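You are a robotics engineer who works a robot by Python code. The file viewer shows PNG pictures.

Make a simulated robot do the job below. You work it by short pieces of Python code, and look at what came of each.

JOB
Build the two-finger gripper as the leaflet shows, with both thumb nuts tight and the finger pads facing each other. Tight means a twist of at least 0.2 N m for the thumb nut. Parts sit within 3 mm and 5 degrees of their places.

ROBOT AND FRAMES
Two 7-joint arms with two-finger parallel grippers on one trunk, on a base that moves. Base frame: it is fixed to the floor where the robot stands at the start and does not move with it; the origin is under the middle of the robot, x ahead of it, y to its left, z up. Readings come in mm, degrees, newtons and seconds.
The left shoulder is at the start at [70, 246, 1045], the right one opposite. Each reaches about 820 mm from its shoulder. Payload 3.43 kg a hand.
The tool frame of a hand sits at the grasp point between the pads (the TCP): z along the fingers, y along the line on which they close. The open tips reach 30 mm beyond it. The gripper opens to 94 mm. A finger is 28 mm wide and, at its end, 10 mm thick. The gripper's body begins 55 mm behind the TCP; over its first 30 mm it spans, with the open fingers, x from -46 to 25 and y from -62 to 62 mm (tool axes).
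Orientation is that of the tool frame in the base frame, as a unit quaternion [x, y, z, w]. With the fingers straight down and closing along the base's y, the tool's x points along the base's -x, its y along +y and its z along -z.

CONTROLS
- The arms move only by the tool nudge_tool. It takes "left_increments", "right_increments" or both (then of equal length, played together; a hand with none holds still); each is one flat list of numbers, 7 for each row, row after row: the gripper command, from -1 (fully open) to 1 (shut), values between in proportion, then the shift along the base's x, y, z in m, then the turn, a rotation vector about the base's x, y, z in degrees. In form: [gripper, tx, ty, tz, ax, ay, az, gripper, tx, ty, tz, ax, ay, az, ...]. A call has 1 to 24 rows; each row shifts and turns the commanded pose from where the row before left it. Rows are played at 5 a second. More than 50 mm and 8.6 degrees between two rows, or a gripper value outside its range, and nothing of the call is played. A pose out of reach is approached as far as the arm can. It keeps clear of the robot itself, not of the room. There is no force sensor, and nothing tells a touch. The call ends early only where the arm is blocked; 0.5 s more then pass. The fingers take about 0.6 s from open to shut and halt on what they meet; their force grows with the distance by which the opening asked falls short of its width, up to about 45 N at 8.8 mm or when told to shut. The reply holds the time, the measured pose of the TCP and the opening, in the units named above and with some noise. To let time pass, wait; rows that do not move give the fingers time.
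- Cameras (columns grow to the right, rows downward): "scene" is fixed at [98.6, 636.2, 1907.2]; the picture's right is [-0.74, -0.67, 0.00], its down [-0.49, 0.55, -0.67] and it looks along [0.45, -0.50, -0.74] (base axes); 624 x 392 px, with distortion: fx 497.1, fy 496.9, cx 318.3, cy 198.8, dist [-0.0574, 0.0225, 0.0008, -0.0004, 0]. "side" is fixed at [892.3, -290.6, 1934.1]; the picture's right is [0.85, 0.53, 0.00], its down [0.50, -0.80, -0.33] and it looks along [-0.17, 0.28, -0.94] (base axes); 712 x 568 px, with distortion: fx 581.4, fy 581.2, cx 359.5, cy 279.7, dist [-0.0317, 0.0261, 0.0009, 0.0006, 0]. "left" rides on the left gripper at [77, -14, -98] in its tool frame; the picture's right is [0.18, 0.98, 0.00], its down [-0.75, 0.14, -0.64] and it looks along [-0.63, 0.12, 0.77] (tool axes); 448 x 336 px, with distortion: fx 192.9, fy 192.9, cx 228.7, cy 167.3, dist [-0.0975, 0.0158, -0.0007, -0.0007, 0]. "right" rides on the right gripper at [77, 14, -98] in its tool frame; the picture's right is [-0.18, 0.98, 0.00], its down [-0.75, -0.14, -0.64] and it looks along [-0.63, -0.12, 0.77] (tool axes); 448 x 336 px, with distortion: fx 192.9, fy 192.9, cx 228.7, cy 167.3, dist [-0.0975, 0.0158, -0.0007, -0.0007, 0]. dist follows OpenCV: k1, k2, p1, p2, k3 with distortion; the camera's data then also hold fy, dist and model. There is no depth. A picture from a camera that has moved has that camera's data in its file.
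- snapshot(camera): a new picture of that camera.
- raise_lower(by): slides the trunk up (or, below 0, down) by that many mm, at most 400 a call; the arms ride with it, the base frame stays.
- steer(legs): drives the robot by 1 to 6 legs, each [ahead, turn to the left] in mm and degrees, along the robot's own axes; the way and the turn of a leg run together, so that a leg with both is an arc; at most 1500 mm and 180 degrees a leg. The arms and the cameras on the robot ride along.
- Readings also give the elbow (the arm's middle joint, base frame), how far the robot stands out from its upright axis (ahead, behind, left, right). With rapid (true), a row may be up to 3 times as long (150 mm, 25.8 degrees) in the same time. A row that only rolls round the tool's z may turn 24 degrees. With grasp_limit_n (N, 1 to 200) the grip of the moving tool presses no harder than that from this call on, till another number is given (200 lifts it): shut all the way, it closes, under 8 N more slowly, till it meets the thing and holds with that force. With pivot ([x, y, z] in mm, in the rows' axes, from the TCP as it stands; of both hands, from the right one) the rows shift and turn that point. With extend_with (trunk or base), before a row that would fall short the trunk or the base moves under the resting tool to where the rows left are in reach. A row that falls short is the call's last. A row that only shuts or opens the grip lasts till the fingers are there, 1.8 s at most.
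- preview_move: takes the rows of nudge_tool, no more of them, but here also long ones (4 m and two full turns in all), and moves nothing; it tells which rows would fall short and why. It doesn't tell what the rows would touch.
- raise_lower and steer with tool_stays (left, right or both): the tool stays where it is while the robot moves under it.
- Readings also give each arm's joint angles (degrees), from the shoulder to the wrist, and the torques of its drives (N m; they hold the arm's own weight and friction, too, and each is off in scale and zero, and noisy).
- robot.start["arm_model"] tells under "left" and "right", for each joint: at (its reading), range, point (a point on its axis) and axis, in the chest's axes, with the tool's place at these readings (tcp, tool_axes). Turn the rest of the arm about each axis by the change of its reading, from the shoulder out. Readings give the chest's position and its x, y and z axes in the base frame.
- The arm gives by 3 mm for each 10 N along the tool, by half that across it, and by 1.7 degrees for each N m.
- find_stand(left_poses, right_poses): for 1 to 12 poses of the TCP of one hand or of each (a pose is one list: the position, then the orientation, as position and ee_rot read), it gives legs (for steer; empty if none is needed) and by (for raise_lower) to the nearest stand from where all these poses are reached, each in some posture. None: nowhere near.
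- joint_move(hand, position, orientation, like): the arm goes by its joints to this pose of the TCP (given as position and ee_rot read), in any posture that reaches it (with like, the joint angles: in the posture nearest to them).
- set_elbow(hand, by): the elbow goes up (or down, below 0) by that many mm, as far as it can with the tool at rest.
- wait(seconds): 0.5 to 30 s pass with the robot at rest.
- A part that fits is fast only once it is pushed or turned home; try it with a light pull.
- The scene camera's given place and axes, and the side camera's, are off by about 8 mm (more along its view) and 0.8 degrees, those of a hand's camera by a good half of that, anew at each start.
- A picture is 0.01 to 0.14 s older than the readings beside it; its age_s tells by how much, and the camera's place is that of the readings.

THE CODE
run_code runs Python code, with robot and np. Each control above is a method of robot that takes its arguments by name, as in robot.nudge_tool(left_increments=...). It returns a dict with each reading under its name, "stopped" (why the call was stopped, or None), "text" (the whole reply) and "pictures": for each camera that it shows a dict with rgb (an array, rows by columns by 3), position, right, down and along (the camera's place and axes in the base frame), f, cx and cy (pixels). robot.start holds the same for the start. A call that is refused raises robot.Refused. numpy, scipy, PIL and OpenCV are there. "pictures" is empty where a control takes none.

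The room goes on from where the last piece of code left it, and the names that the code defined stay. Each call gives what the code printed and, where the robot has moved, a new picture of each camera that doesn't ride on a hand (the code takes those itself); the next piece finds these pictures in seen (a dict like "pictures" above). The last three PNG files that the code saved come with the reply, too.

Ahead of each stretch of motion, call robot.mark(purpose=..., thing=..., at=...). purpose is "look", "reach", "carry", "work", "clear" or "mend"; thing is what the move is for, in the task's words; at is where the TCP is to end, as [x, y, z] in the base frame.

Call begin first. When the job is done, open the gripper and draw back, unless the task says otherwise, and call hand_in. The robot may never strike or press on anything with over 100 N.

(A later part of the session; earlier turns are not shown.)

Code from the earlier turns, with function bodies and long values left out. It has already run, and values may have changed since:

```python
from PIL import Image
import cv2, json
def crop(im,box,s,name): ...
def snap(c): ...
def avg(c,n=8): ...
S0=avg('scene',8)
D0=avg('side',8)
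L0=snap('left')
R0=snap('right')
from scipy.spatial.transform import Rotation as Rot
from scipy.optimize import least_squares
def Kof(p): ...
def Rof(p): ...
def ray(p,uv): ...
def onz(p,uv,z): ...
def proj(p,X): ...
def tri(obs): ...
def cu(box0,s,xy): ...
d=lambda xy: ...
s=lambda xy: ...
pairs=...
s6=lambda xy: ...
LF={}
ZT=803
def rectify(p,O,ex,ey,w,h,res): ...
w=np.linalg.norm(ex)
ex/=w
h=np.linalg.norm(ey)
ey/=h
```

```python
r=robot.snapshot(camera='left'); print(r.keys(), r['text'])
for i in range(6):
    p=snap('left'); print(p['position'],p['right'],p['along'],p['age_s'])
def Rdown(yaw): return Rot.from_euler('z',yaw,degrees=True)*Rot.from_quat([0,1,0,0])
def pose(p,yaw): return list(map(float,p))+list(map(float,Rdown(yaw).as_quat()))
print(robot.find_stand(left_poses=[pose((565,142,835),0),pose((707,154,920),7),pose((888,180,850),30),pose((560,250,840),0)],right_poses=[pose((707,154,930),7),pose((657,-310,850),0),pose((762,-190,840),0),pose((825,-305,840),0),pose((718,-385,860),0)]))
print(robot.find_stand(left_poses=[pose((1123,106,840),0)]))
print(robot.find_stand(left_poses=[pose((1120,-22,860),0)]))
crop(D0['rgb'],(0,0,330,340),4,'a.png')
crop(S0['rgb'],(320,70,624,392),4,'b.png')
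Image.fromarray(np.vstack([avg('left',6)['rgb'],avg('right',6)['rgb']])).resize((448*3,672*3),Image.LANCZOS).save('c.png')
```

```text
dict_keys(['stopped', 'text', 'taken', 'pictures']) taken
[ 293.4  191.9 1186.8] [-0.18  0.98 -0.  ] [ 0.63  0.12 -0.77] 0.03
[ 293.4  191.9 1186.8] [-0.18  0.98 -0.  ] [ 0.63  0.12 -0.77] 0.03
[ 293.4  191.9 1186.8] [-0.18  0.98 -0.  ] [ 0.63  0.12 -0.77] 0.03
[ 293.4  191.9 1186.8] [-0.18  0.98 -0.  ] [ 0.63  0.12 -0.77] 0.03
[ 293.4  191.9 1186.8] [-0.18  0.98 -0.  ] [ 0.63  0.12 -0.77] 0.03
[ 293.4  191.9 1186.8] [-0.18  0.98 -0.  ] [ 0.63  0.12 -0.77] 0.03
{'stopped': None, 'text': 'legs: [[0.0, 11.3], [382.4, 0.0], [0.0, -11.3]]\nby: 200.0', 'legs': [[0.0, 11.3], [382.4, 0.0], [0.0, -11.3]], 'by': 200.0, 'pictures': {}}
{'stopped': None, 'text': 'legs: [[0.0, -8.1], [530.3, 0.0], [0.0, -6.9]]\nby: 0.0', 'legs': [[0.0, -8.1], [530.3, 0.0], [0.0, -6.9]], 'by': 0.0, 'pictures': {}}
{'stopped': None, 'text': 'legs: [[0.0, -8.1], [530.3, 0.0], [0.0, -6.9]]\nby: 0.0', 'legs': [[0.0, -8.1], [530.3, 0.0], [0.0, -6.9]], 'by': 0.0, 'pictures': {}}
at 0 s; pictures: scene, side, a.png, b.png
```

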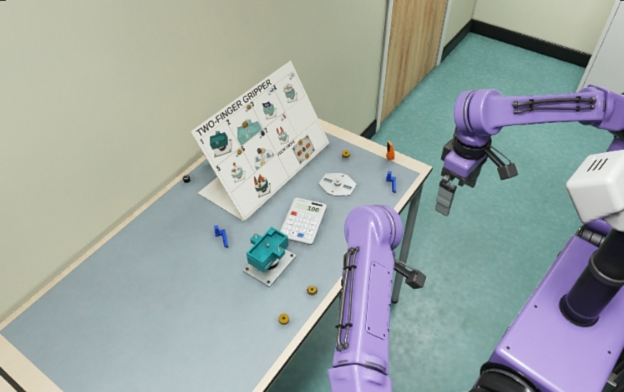

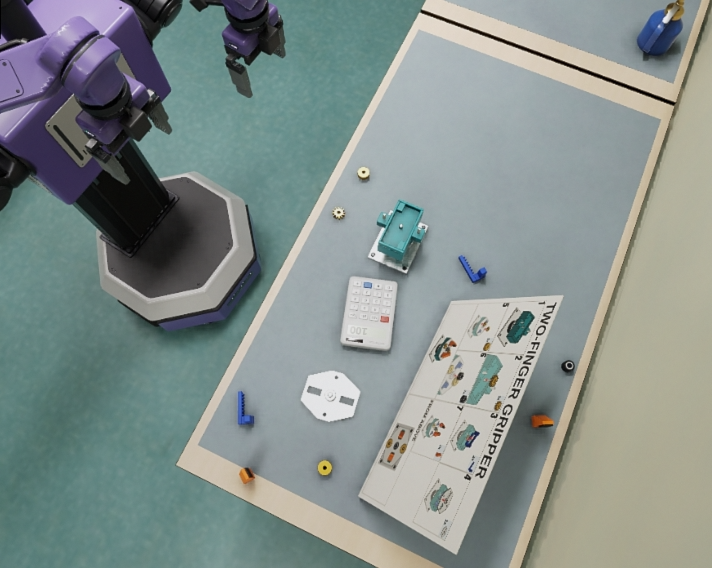

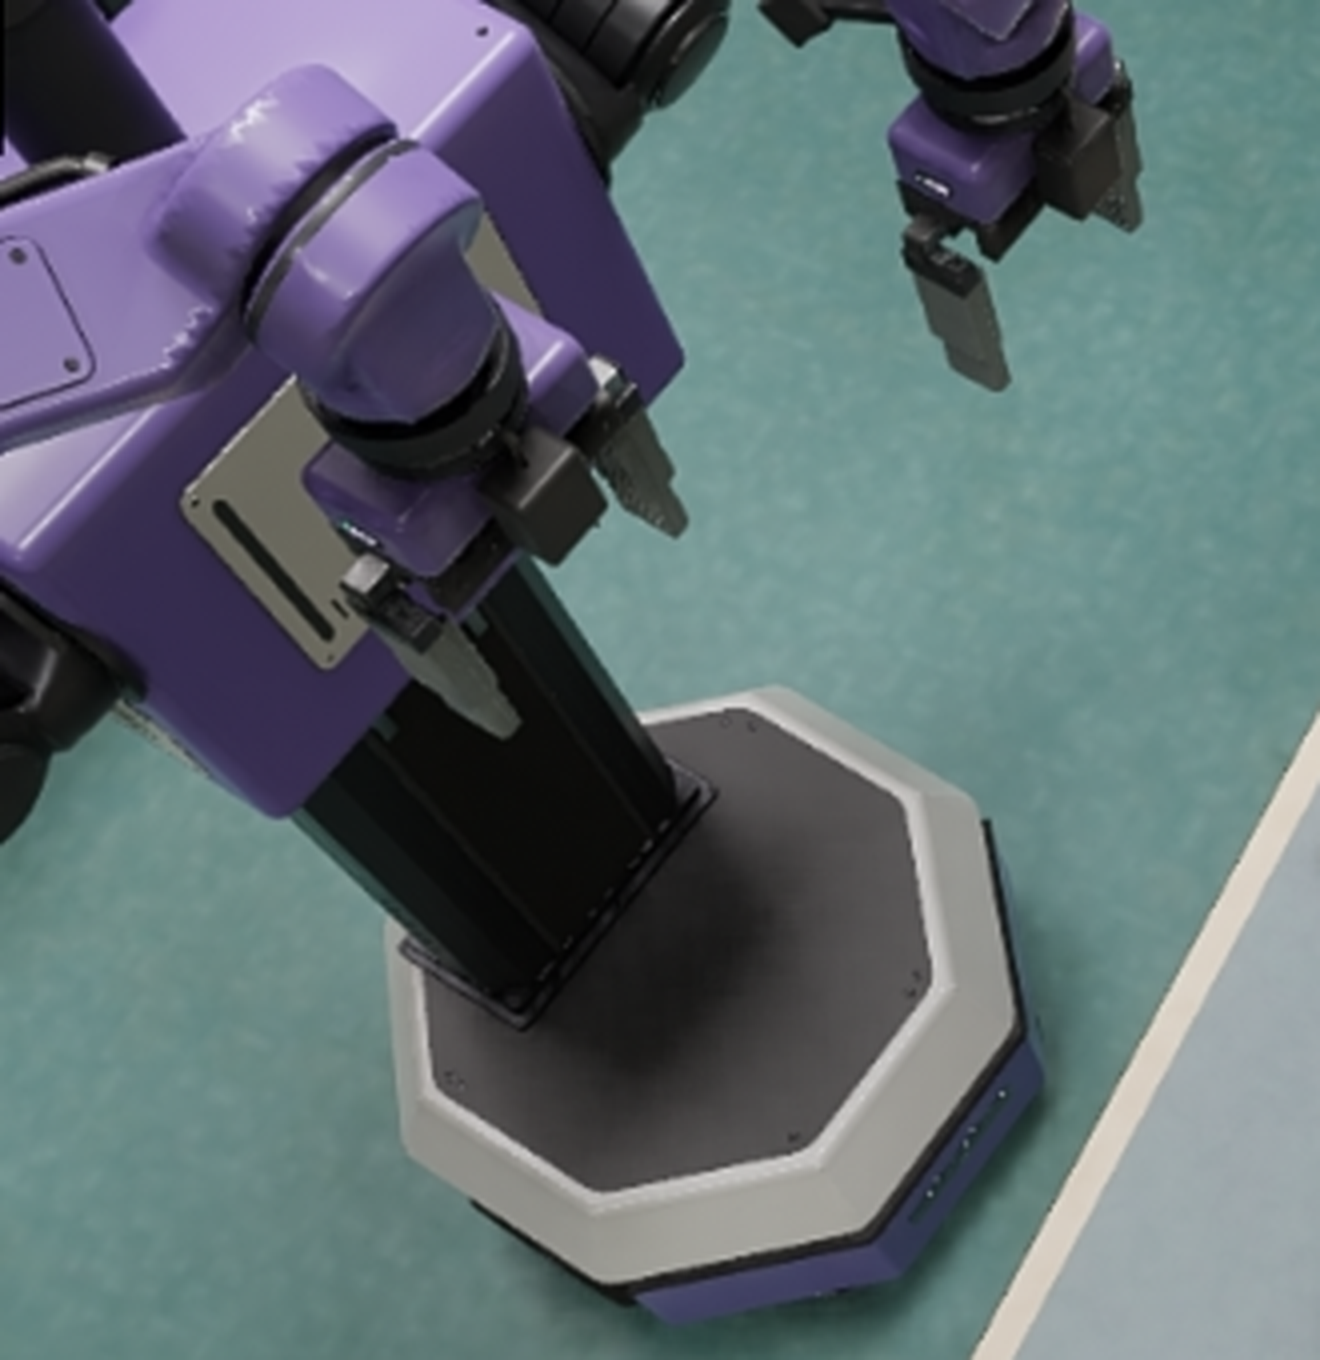

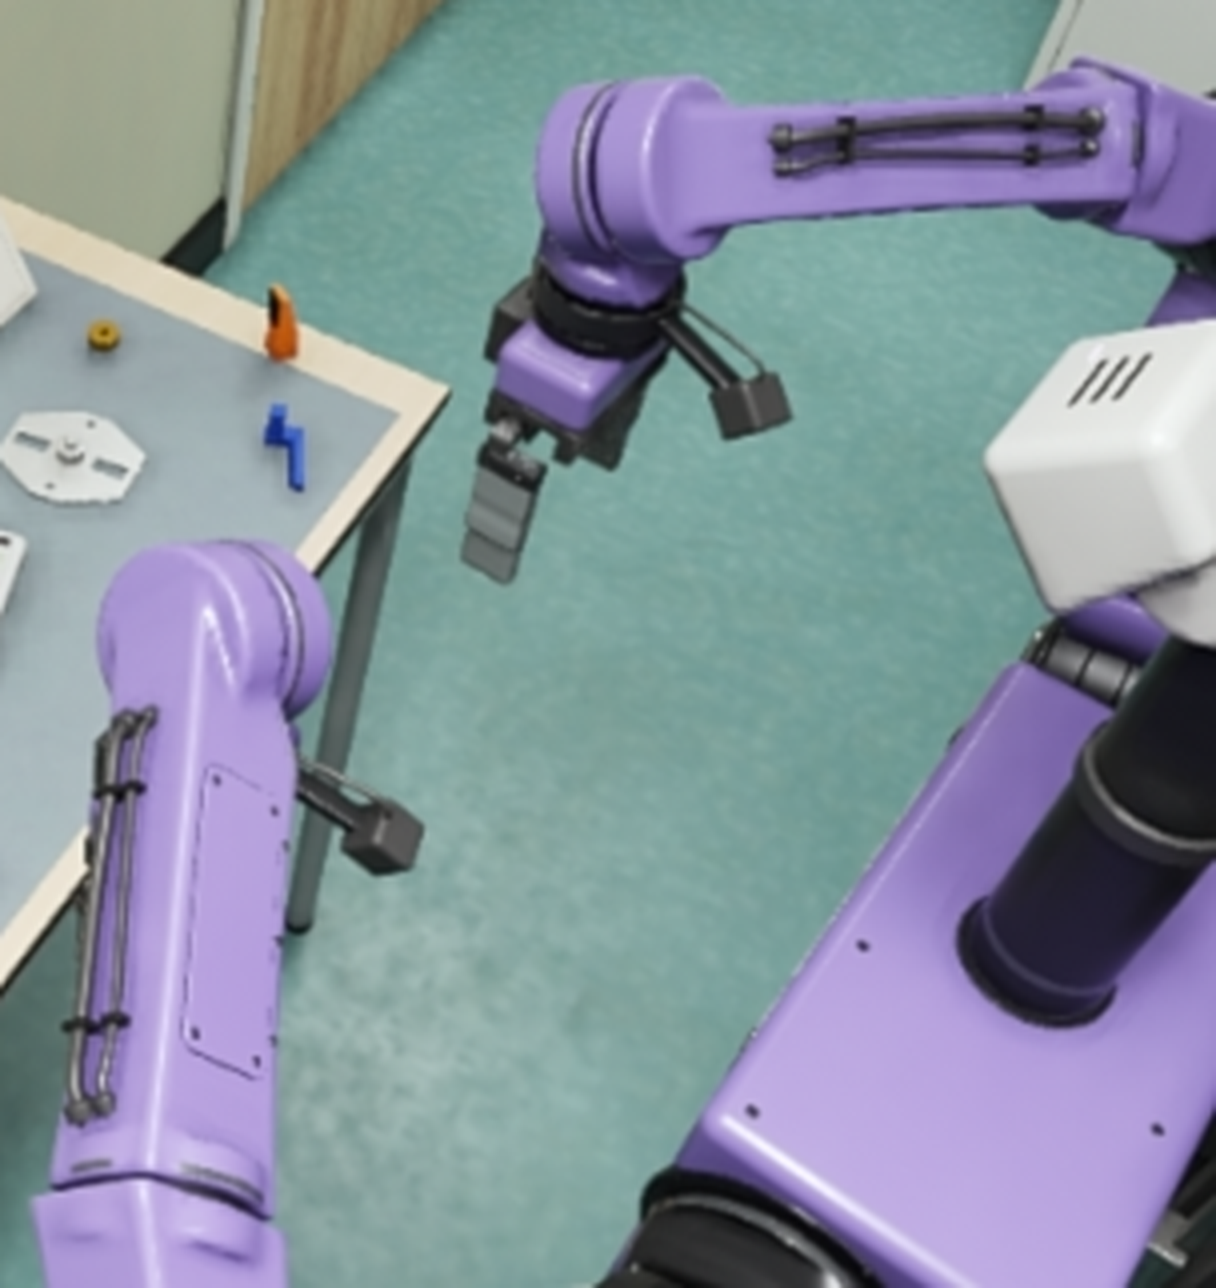

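```python
q4=lambda xy:cu((0,0),4,xy); s4=lambda xy:cu((320,70),4,xy)
TLc,e=tri([(D0,q4((520,30))),(S0,s4((705,1125)))]);print('chest top L',TLc,e)
TRc,e=tri([(D0,q4((10,560))),(S0,s4((1020,660)))]);print('chest top R',TRc,e)
def onx(p,uv,x):
    d=ray(p,uv); o=np.array(p['position']); return o+d*(x-o[0])/d[0]
print(onx(D0,q4((684,360)),TLc[0]),onx(D0,q4((290,815)),TRc[0]))
for z in (200,250,300): print(z,onz(D0,q4((718,790)),z),onz(D0,q4((525,1030)),z),onz(D0,q4((1020,1040)),z),onz(D0,q4((870,1240)),z))
AM=robot.start['arm_model']
def fk(hand,q):
    m=AM[hand]; R=np.eye(3); t=np.zeros(3); pts=[]
    for i in range(7):
        p=np.array(m['point'][i]);a=np.array(m['axis'][i]);a/=np.linalg.norm(a)
        pts.append(R@p+t)
        Ri=Rot.from_rotvec(a*np.radians(q[i]-m['at'][i])).as_matrix()
        t=R@(p-Ri@p)+t; R=R@Ri
    return R@np.array(m['tcp'])+t, R@np.array(m['tool_axes']).T, np.array(pts)
def ik(hand,P,Rm,q0,base=(0,0,0),zc=1046,w=0.02):
    Rb=Rot.from_euler('z',base[2],degrees=True).as_matrix(); Pc=Rb.T@(np.array(P)-[base[0],base[1],zc]); Rc=Rb.T@Rm
    rg=np.array(AM[hand]['range'])
    def f(q):
        p,R,_=fk(hand,q); return np.r_[p-Pc,Rot.from_matrix(R@Rc.T).as_rotvec()*300,w*(q-q0)]
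    s=least_squares(f,np.clip(q0,rg[:,0]+.1,rg[:,1]-.1),bounds=(rg[:,0],rg[:,1]))
    pts=fk(hand,s.x)[2]@Rb.T+[base[0],base[1],zc]
    return s.x,np.linalg.norm(s.fun[:6]),pts
for base,zc in [((300,0,7),1146),((330,-20,5),1196)]:
    print(base,zc)
    q=np.array(AM['left']['at'])
    for P,y in [((565,142,835),0),((707,154,920),7),((888,180,850),30),((560,250,840),0),((670,150,930),7)]:
        q,e,pts=ik('left',P,Rdown(y).as_matrix(),q,base,zc); print('L',P,y,q.round(0),round(e,1),pts[3])
    q=np.array(AM['right']['at'])
    for P,y in [((657,-310,850),0),((707,154,930),7),((762,-190,840),0),((825,-305,840),0),((718,-385,860),0),((744,160,930),7)]:
        q,e,pts=ik('right',P,Rdown(y).as_matrix(),q,base,zc); print('R',P,y,q.round(0),round(e,1),pts[3])
def topview(p,c,z,half,res=0.2):
    # picture: up=+x, left=+y
    return rectify(p,np.array([c[0]+half,c[1]+half,z]),np.array([0,-1.,0]),np.array([-1.,0,0]),2*half,2*half,res)
ims=[topview(D0,(707,154),891,70,.25),topview(D0,(865,190),812,70,.25),topview(D0,(640,-290),812,70,.25),topview(D0,(762,-190),810,70,.25),topview(D0,(718,-385),860,70,.25),topview(D0,(1125,-22),860,70,.25)]
Image.fromarray(np.vstack([np.hstack(ims[:3]),np.hstack(ims[3:])])).save('a.png')
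```

```text
chest top L [ 119.79  164.99 1122.5 ] [array([-0.2, -0. ]), array([-0.2,  0. ])]
chest top R [ 121.57 -159.82 1126.97] [array([-1.6, -0.3]), array([-1.2,  0.3])]
[119.79 167.86 886.72] [ 121.57 -153.6   886.01]
200 [-92.69 144.64 200.  ] [ -91.6  -108.28  200.  ] [251.63  97.09 200.  ] [ 249.78 -100.75  200.  ]
250 [-64.29 132.09 250.  ] [ -63.23 -113.54  250.  ] [270.1   85.91 250.  ] [ 268.31 -106.22  250.  ]
300 [-35.89 119.54 300.  ] [ -34.86 -118.8   300.  ] [288.58  74.73 300.  ] [ 286.83 -111.7   300.  ]
(300, 0, 7) 1146
L (565, 142, 835) 0 [  96.   41.   58.  139.   49.   81. -110.] 0.0 [ 552.65  450.6  1156.7 ]
L (707, 154, 920) 7 [ 104.   39.   70.  116.   68.   89. -132.] 0.0 [ 555.6   441.76 1193.68]
L (888, 180, 850) 30 [  89.   18.   71.   63.   73.   87. -138.] 0.0 [ 613.64  349.38 1133.67]
L (560, 250, 840) 0 [  92.   73.   60.  144.   42.   88. -138.] 3.1 [ 417.27  533.05 1134.83]
L (670, 150, 930) 7 [  97.   44.   79.  124.   60.   98. -130.] 0.0 [ 544.79  457.96 1167.06]
R (657, -310, 850) 0 [166.  58. -19. 137. -77. -52.  66.] 0.0 [ 491.9  -477.58 1279.57]
R (707, 154, 930) 7 [126. -13.  51.  86. -24. -64.  87.] 0.0 [ 621.48 -120.03 1294.21]
R (762, -190, 840) 0 [132.  28.  15. 116. -52. -40.  65.] 0.0 [ 625.44 -336.47 1299.51]
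R (825, -305, 840) 0 [130.  43.  13. 100. -47. -51.  44.] 0.0 [ 604.62 -406.84 1261.97]
R (718, -385, 860) 0 [159.  46. -20. 120. -52. -41.  33.] 0.0 [ 519.79 -439.88 1315.41]
R (744, 160, 930) 7 [129. -21.  40.  77.  -7. -63.  73.] 0.0 [ 601.16  -88.39 1295.1 ]
(330, -20, 5) 1196
L (565, 142, 835) 0 [  88.   47.   52.  141.   33.   80. -106.] 0.0 [ 573.93  445.02 1169.32]
L (707, 154, 920) 7 [  98.   48.   67.  124.   59.   86. -127.] 0.0 [ 575.05  444.99 1213.16]
L (888, 180, 850) 30 [  84.   28.   72.   74.   68.   81. -132.] 0.0 [ 634.52  364.39 1160.34]
L (560, 250, 840) 0 [  76.   81.   62.  144.   30.   81. -138.] 5.3 [ 417.32  518.12 1165.73]
L (670, 150, 930) 7 [  86.   53.   79.  132.   49.   98. -128.] 0.0 [ 556.05  460.81 1176.05]
R (657, -310, 850) 0 [148.  74.  -6. 137. -94. -63.  80.] 0.0 [ 510.05 -532.28 1244.27]
R (707, 154, 930) 7 [112. -15.  58.  83. -41. -69. 100.] 0.0 [ 671.32 -137.99 1281.95]
R (762, -190, 840) 0 [117.  33.  28. 115. -73. -46.  84.] 0.0 [ 667.65 -384.71 1286.75]
R (825, -305, 840) 0 [116.  49.  26. 102. -64. -53.  58.] 0.0 [ 629.97 -451.47 1260.77]
R (718, -385, 860) 0 [149.  54. -13. 123. -72. -40.  50.] 0.0 [ 551.41 -486.41 1323.31]
R (744, 160, 930) 7 [118. -23.  47.  74. -23. -63.  84.] 0.0 [ 646.97 -107.2  1298.75]
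at 0 s; pictures: a.png
```

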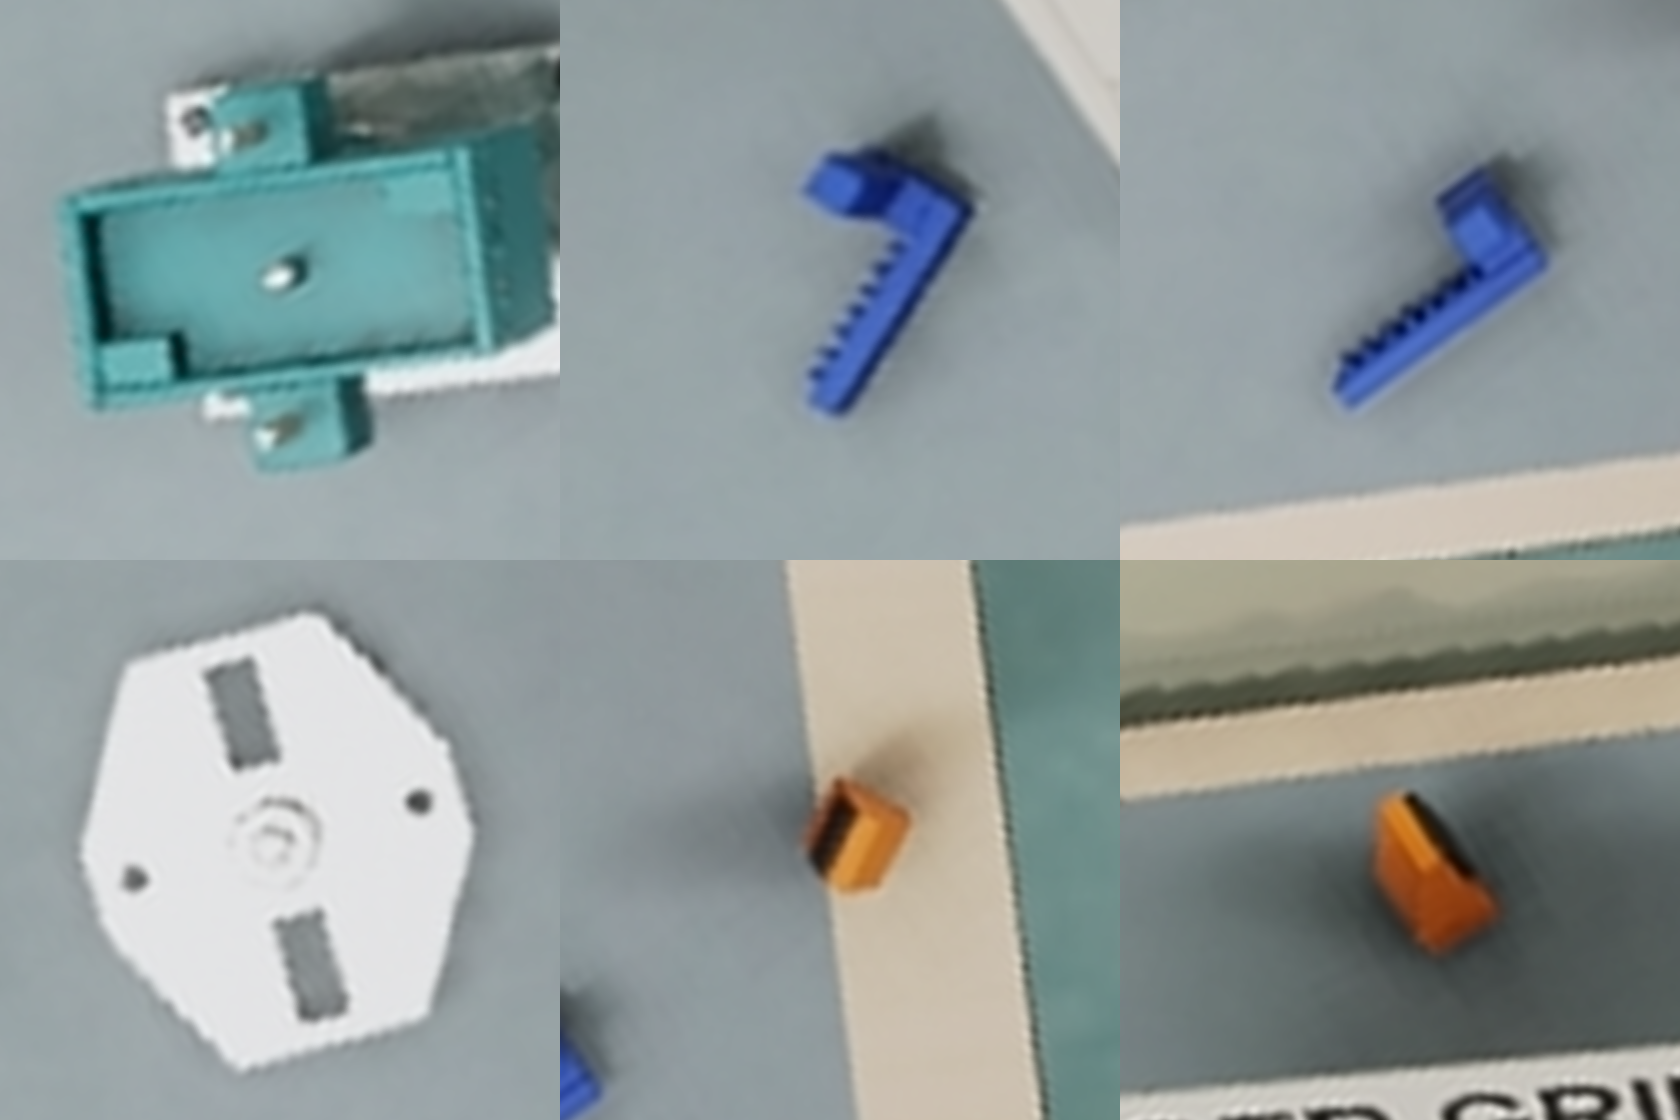

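```python
def track(hand,seq,base,zc,q=None,P0=None,y0=0):
    q=np.array(AM[hand]['at']) if q is None else q
    for P,y in seq:
        if P0 is None: P0=P
        n=max(2,int(abs(y-y0)/30)+1)
        for t in np.linspace(0,1,n+1)[1:]:
            q,e,pts=ik(hand,np.array(P0)*(1-t)+np.array(P)*t,Rdown(y0+(y-y0)*t).as_matrix(),q,base,zc)
        P0,y0=P,y
        print(hand,P,y,q.round(0),round(e,1),pts[3].round())
for base,zc in [((265,12,5),1146)]:
    track('left',[((565,142,835),7),((707,154,915),7),((888,180,850),-33),((703,186,930),97),((560,250,840),0)],base,zc)
    track('left',[((565,142,835),97),((707,154,915),187),((888,180,850),326),((711,122,930),277),((560,250,840),250)],base,zc)
    track('right',[((657,-310,850),-54),((711,122,930),-82),((703,186,930),97),((762,-190,840),15),((707,154,930),97),((825,-305,840),0),((744,160,930),200),((744,160,930),-60),((718,-385,860),0)],base,zc)
```

```text
left (565, 142, 835) 7 [  96.   40.   60.  133.   52.   81. -106.] 0.0 [ 537.  449. 1157.]
left (707, 154, 915) 7 [ 104.   36.   69.  109.   70.   88. -134.] 0.0 [ 544.  434. 1194.]
left (888, 180, 850) -33 [ 105.   15.   46.   78.   90.   59. -172.] 78.0 [ 588.  340. 1202.]
left (703, 186, 930) 97 [129.  30.  42. 112.  98.  67. -46.] 0.0 [ 519.  408. 1293.]
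left (560, 250, 840) 0 [ 134.   38.   18.  140.   73.   46. -115.] 0.0 [ 485.  449. 1290.]
left (565, 142, 835) 97 [ 82.  44.  73. 133.  42.  93. -24.] 0.0 [ 520.  465. 1106.]
left (707, 154, 915) 187 [ 81.  39.  93. 109.  47. 109.  37.] 0.0 [ 538.  444. 1109.]
left (888, 180, 850) 326 [ 69.  12. 112.  50.  28. 109. 140.] 0.0 [ 583.  320. 1054.]
left (711, 122, 930) 277 [ 73.  32. 104. 106.  35. 122. 121.] 0.0 [ 552.  415. 1077.]
left (560, 250, 840) 250 [ 58.  71.  97. 140.  35.  99. 104.] 0.0 [ 394.  536. 1085.]
right (657, -310, 850) -54 [138.  91.  23. 128. -77. -89. 125.] 0.0 [ 407. -514. 1134.]
right (711, 122, 930) -82 [123.  -7.  50.  86. -28. -67. 172.] 0.0 [ 599. -148. 1285.]
right (703, 186, 930) 97 [ 94.  -7.  81.  72. -53. -98.  16.] 0.0 [ 633. -140. 1163.]
right (762, -190, 840) 15 [ 99.  54.  61. 106. -69. -79.  64.] 0.0 [ 566. -429. 1161.]
right (707, 154, 930) 97 [ 95.  -0.  80.  79. -54. -98.  17.] 0.0 [ 641. -172. 1166.]
right (825, -305, 840) 0 [ 96.  60.  63.  89. -63. -81.  56.] 0.0 [ 546. -448. 1150.]
right (744, 160, 930) 200 [  86.   -3.   91.   69.  -59. -109.  -88.] 0.0 [ 638. -159. 1126.]
right (744, 160, 930) -60 [119. -16.  47.  69. -18. -72. 144.] 0.0 [ 594. -105. 1261.]
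right (718, -385, 860) 0 [143.  84.  18. 110. -68. -84.  53.] 0.0 [ 426. -510. 1159.]
at 0 s; pictures: none, as the robot has not moved
```

```python
robot.mark(purpose='reach',thing='pinion',at=[565,142,835])
r=robot.steer(legs=[[265,5]]); print(r['text'])
r=robot.raise_lower(by=100); print(r['text'])
LAST=r
```

```text
clock: 2.3
left_position: [614.7, 251.6, 1088.6]
left_ee_rot: [-0.046, 0.999, 0.001, 0.001]
left_finger_gap: 94.0
left_joint angles: [152.3, 54.2, 62.7, 116.0, 88.8, 122.7, -166.1]
left_joint torques: [9.75, -4.54, 8.41, -4.55, -0.01, 0.11, 0.09]
left_elbow: [389.2, 491.7, 1206.7]
right_position: [620.6, -20.6, 1175.6]
right_ee_rot: [-0.046, 0.999, 0.0, 0.0]
right_finger_gap: 94.2
right_joint angles: [169.6, 19.6, 53.0, 95.8, 17.8, -114.5, 89.5]
right_joint torques: [8.04, 2.14, 3.04, -6.81, 0.08, -0.08, 0.15]
right_elbow: [428.0, -296.9, 1317.3]
trunk travel left (down, up): [-625.0, 215.0]
robot x, y, heading: [262.8, 13.1, 5.2]
stands out: [428.0, 272.0, 541.0, 395.0]
chest position: [264.5, 12.6, 1045.3]
chest axes: [[0.9957, 0.0926, -0.0009], [-0.0926, 0.9957, -0.0002], [0.0009, 0.0002, 1.0]]
clock: 3.9
left_position: [613.4, 250.9, 1188.4]
left_ee_rot: [-0.046, 0.999, 0.001, 0.001]
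left_finger_gap: 94.0
left_joint angles: [152.1, 54.3, 62.8, 116.0, 88.7, 122.6, -166.1]
left_joint torques: [9.43, -4.14, 8.45, -4.22, -0.06, 0.04, 0.12]
left_elbow: [387.0, 493.3, 1307.2]
right_position: [618.9, -20.2, 1276.2]
right_ee_rot: [-0.046, 0.999, 0.0, 0.0]
right_finger_gap: 94.2
right_joint angles: [169.5, 19.7, 53.2, 95.9, 17.6, -114.4, 89.6]
right_joint torques: [7.77, 2.43, 3.35, -6.53, -0.01, -0.02, 0.17]
right_elbow: [429.9, -295.1, 1419.0]
trunk travel left (down, up): [-725.0, 115.0]
robot x, y, heading: [262.7, 13.1, 5.2]
stands out: [427.0, 272.0, 541.0, 396.0]
chest position: [262.3, 12.7, 1144.3]
chest axes: [[0.9957, 0.0926, 0.0], [-0.0926, 0.9957, 0.0], [0.0, 0.0, 1.0]]
at 4 s; pictures: scene, side
```

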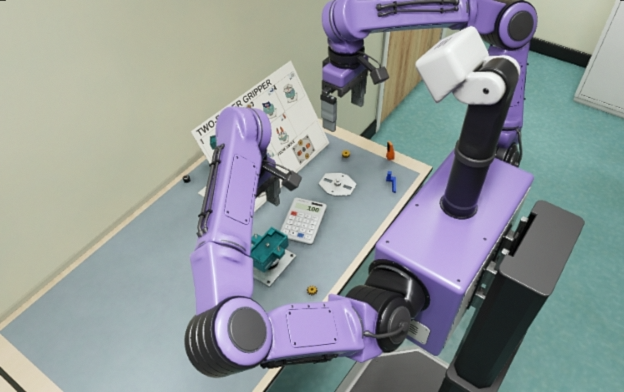

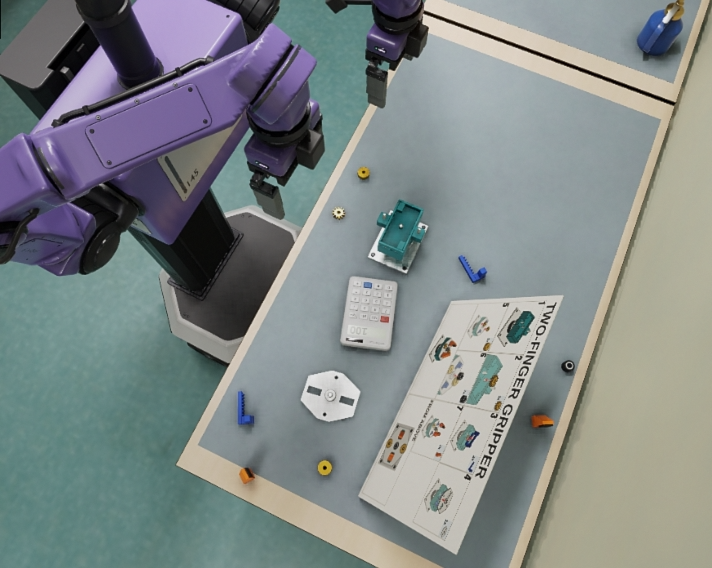

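```python
CMD={h:dict(P=np.array(LAST[h+'_position']),R=Rot.from_quat(LAST[h+'_ee_rot']),yaw=5.3,g=-1.) for h in('left','right')}
CMD['left']['P']=np.array([613.9,251.2,1188.5]); CMD['right']['P']=np.array([619.6,-20.4,1276.])
for h in CMD: CMD[h]['R']=Rdown(5.3)
def gq(gap): return float(np.clip(1-2*gap/94.,-1,1))
def Rty(yaw,tilt=(0,0,0)): return Rot.from_rotvec(np.radians(tilt))*Rdown(yaw)
def plan(h,wps,v=42,w=8.0,ease=True,gat=(0,1),nmin=1):
    """wps: list of (P,yaw[,gap[,tiltvec]]); smooth rows through the waypoints"""
    c=CMD[h]; K=[np.r_[c['P'],c['yaw'],c['g'],c.get('tilt',np.zeros(3))]]
    for wp in wps:
        P=K[-1][:3] if wp[0] is None else np.array(wp[0],float); y=K[-1][3] if len(wp)<2 or wp[1] is None else wp[1]
        g=K[-1][4] if len(wp)<3 or wp[2] is None else gq(wp[2]); t=K[-1][5:] if len(wp)<4 or wp[3] is None else np.array(wp[3],float)
        K.append(np.r_[P,y,g,t])
    K=np.array(K); dK=np.diff(K,axis=0)
    L=np.maximum.reduce([np.linalg.norm(dK[:,:3],axis=1)/v,(abs(dK[:,3])+np.linalg.norm(dK[:,5:],axis=1))/w,np.full(len(dK),1e-3)])
    T=np.r_[0,np.cumsum(L)]; n=max(nmin,int(np.ceil(T[-1]-1e-6)))
    if ease and n>=3:
        sp=np.ones(n+1); sp[0]=sp[-1]=.5
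    else: sp=np.ones(n)
    ts=np.cumsum(sp)/sp.sum()*T[-1]
    S=np.array([[np.interp(t,T,K[:,j]) for j in range(8)] for t in ts])
    rows=[];P=c['P'];R=c['R']
    for s in S:
        Rn=Rty(s[3],s[5:]); rows.append([float(np.clip(s[4],-1,1)),*((s[:3]-P)/1000),*np.degrees((Rn*R.inv()).as_rotvec())]); P=s[:3];R=Rn
    return rows,S
def setcmd(h,s): CMD[h].update(P=s[:3].copy(),yaw=s[3],g=s[4],tilt=s[5:].copy(),R=Rty(s[3],s[5:]))
def yawof(q):
    M=Rot.from_quat(q).as_matrix(); return np.degrees(np.arctan2(-M[1,0],-M[0,0]))
def rep(r,h):
    c=CMD[h]; e=np.degrees((Rot.from_quat(r[h+'_ee_rot'])*c['R'].inv()).as_rotvec())
    print(h,'t',r['clock'],'cmd',c['P'].round(1),round(c['yaw'],1),'err',(np.array(r[h+'_position'])-c['P']).round(1),e.round(1),'gap',r[h+'_finger_gap'],'q',r[h+'_joint angles'],'tq',r[h+'_joint torques'],'STOP:'+str(r['stopped']) if r['stopped'] else '')
LOG=[]
def play(pl,quiet=False,**kw):
    global LAST
    n=max(len(v[0]) for v in pl.values())
    for h,(rows,S) in list(pl.items()):
        k=n-len(rows)
        if k: pl[h]=(rows+[[rows[-1][0],0,0,0,0,0,0]]*k,np.vstack([S]+[S[-1:]]*k))
    for i in range(0,n,24):
        a={h+'_increments':[float(x) for row in v[0][i:i+24] for x in row] for h,v in pl.items()}
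        r=robot.nudge_tool(**a,**kw); LAST=r
        for h,v in pl.items(): setcmd(h,v[1][min(i+24,n)-1])
        LOG.append(({h:dict(CMD[h]) for h in CMD},{k:v for k,v in r.items() if k!='pictures'}))
        if r['stopped']:
            print('STOPPED',r['text']); break
    if not quiet:
        for h in pl: rep(r,h)
    return r
def go(h,*wps,v=42,w=8.0,nmin=1,ease=True,quiet=False,**kw): return play({h:plan(h,wps,v,w,ease=ease,nmin=nmin)},quiet=quiet,**kw)
def prev(h,*wps,**k):
    rows,S=plan(h,wps,v=200,w=40,ease=False)
    print(robot.preview_move(**{h+'_increments':[float(x) for row in rows for x in row]})['text'])
PIC={}
def look(h,name,n=4):
    p=avg(h,n); p['cmd']=dict(CMD[h]); p['read']={k:v for k,v in LAST.items() if k!='pictures'}; p['hand']=h; PIC[name]=p; return p
def show(p,name='a.png',s=3,box=None):
    if isinstance(p,str): p=PIC[p]
    im=p['rgb']; box=box or (0,0,im.shape[1],im.shape[0]); crop(im,box,s,name)
look('left','L1'); look('right','R1')
prev('left',((620,160,1000),50),((565,142,880),97),((565,142,835),97),((565,142,960),120),((707,154,960),187))
r=go('left',((640,160,1010),45,70))
print(r['text'], r['pictures'].keys())
look('left','L2')
show('L1','a.png');show('L2','b.png');show('R1','c.png')
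```

```text
every row is in reach
left t 6.0 cmd [ 640.  160. 1010.] 45.0 err [-0.8  0.1 -1.1] [-0.  -0.3  0.2] gap 69.9 q [126.7, 41.2, 63.3, 123.8, 85.9, 89.4, -93.3] tq [12.15, -1.56, 9.13, -2.91, 0.05, 0.12, 0.06] 
clock: 6.0
left_position: [639.2, 160.1, 1008.9]
left_ee_rot: [-0.384, 0.923, -0.001, 0.002]
left_finger_gap: 69.9
left_joint angles: [126.7, 41.2, 63.3, 123.8, 85.9, 89.4, -93.3]
left_joint torques: [12.15, -1.56, 9.13, -2.91, 0.05, 0.12, 0.06]
left_elbow: [486.7, 453.1, 1273.6]
right_position: [619.1, -20.1, 1276.7]
right_ee_rot: [-0.046, 0.999, 0.0, 0.0]
right_finger_gap: 94.2
right_joint angles: [169.5, 19.6, 53.2, 95.7, 17.7, -114.6, 89.7]
right_joint torques: [8.03, 2.32, 3.07, -6.65, 0.02, -0.02, 0.14]
right_elbow: [429.9, -295.1, 1419.0]
left joints allow a turn about the tool's z of: [70.0, -270.0]
trunk travel left (down, up): [-725.0, 115.0]
robot x, y, heading: [262.7, 13.1, 5.2]
stands out: [448.0, 272.0, 491.0, 396.0]
chest position: [262.5, 12.8, 1144.2]
chest axes: [[0.9957, 0.0927, -0.0001], [-0.0927, 0.9957, -0.0001], [0.0001, 0.0002, 1.0]] dict_keys([])
at 6 s; pictures: scene, side, a.png, b.png, c.png
```

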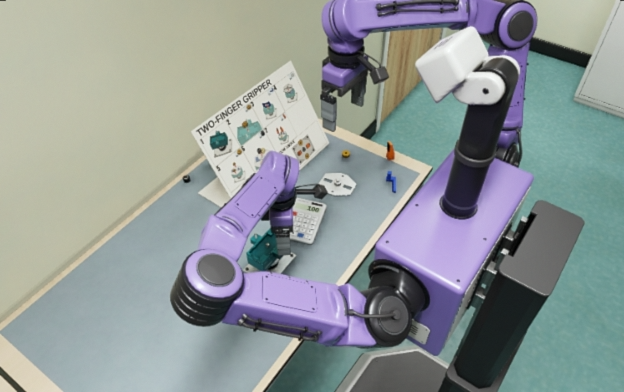

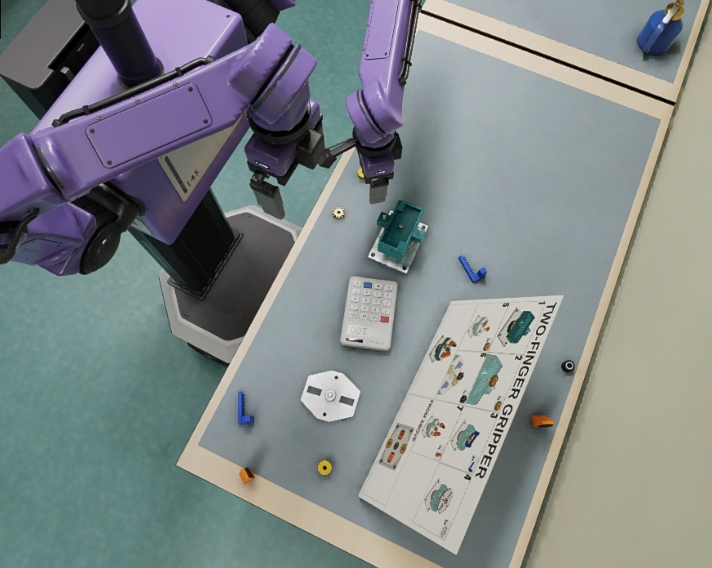

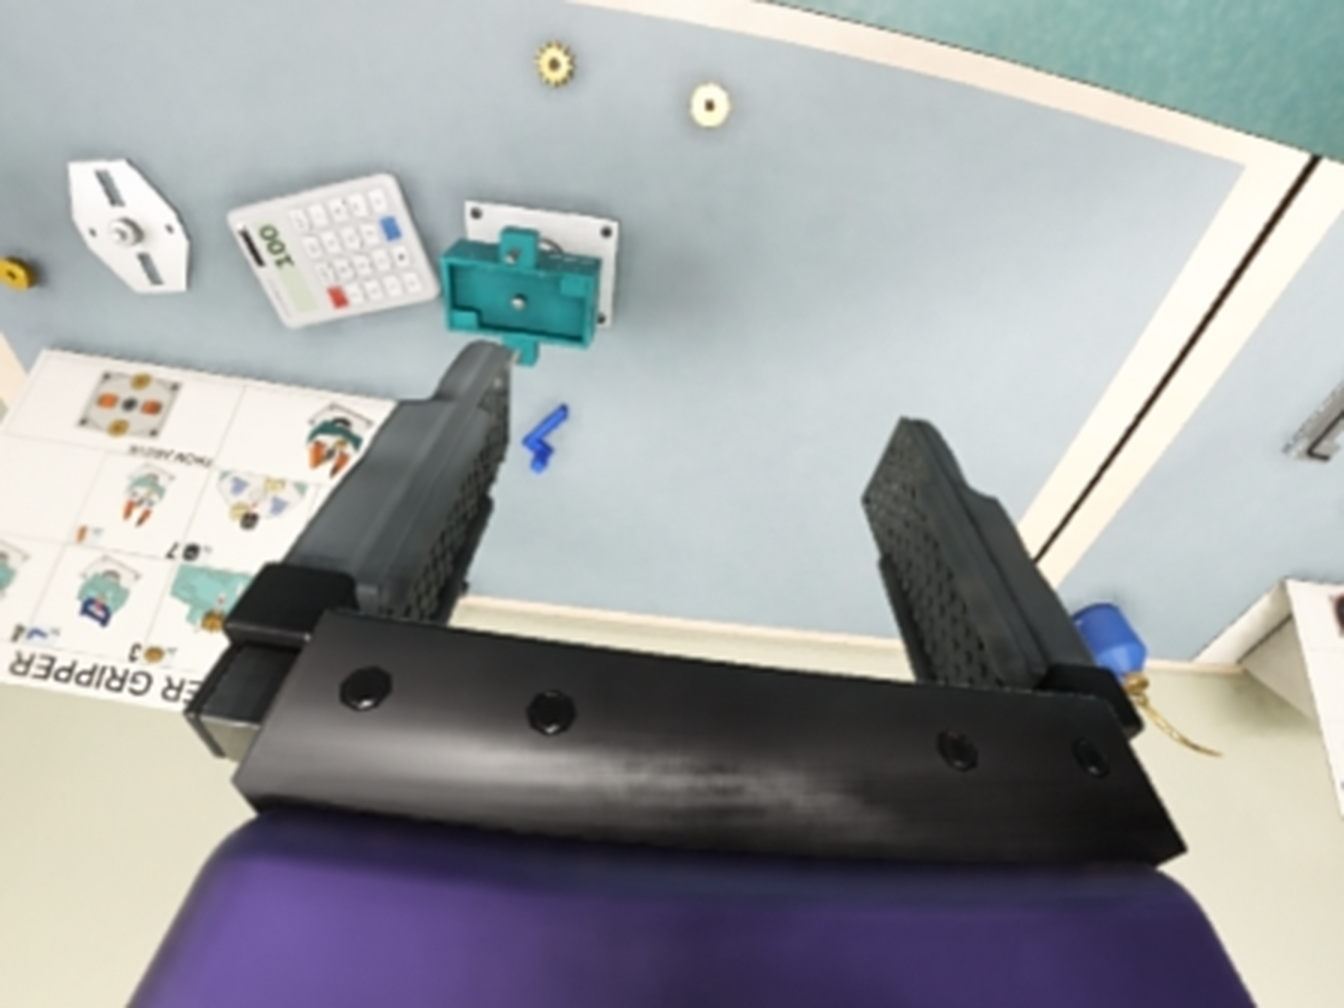

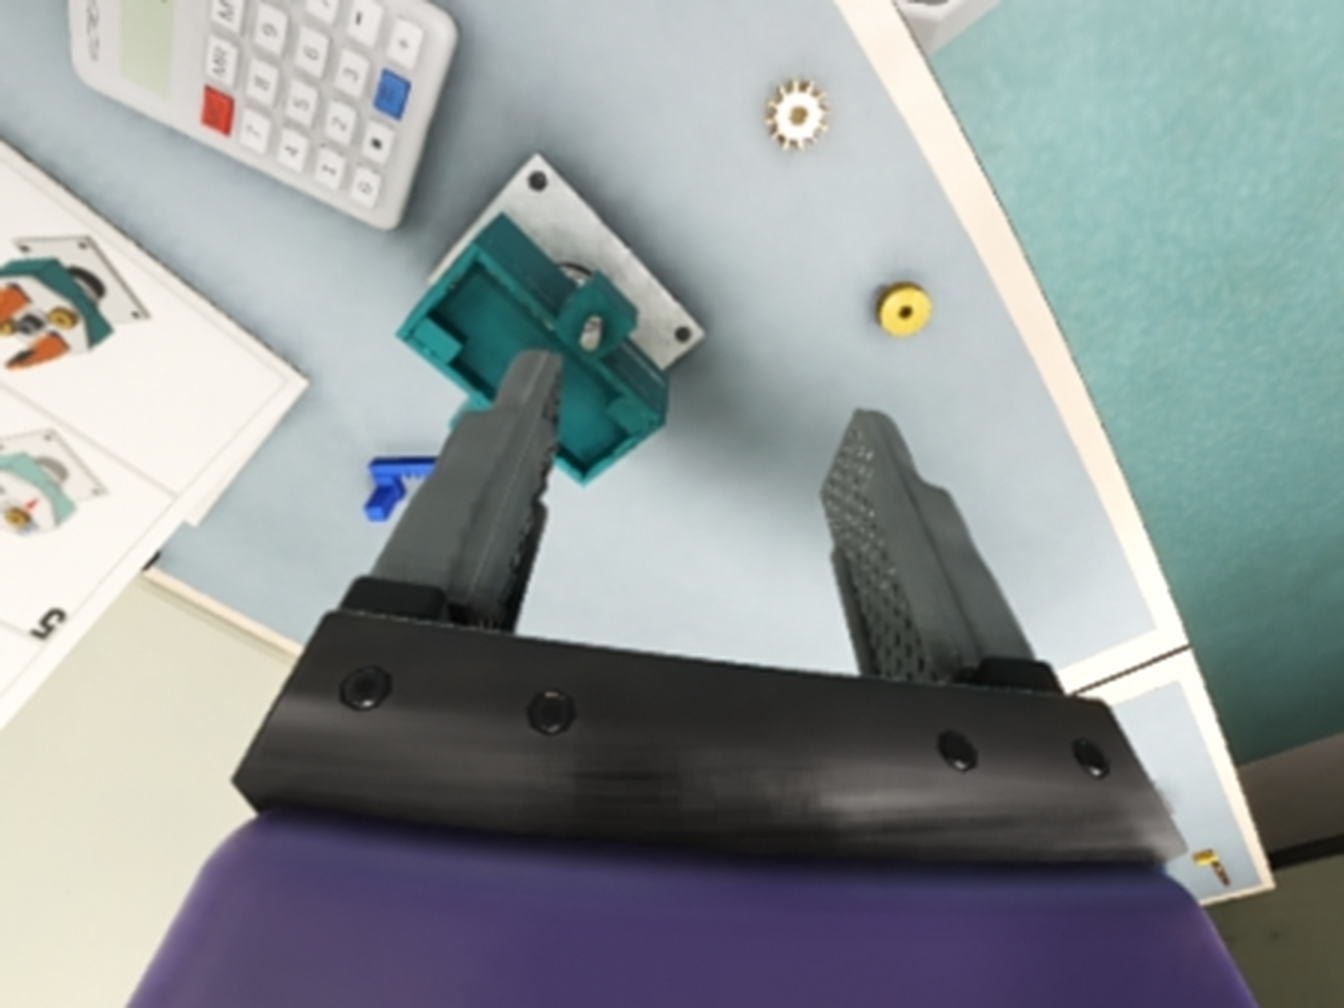

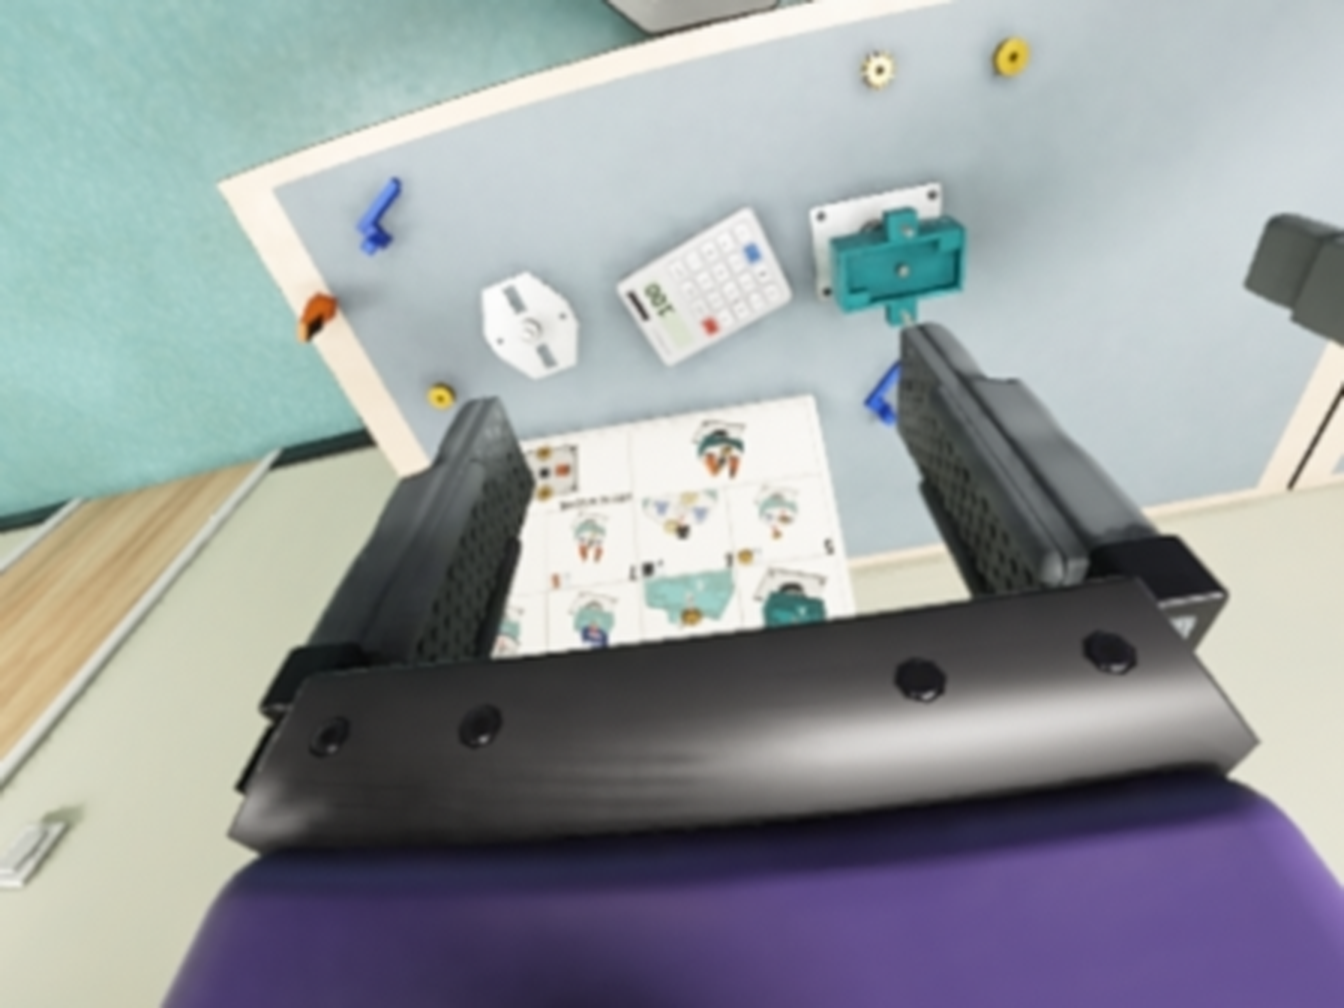

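```python
go('left',((575,144,940),85,50),((565,142,880),97.5,44))
look('left','L3'); show('L3','a.png')
```

```text
left t 8.4 cmd [565. 142. 880.] 97.5 err [-0.5  0.2  0.6] [-0.2 -0.  -0.2] gap 43.7 q [111.2, 37.7, 56.3, 136.1, 66.2, 75.4, -15.1] tq [11.52, -1.21, 8.84, 0.06, -0.01, 0.09, 0.05]
at 8 s; pictures: scene, side, a.png
```

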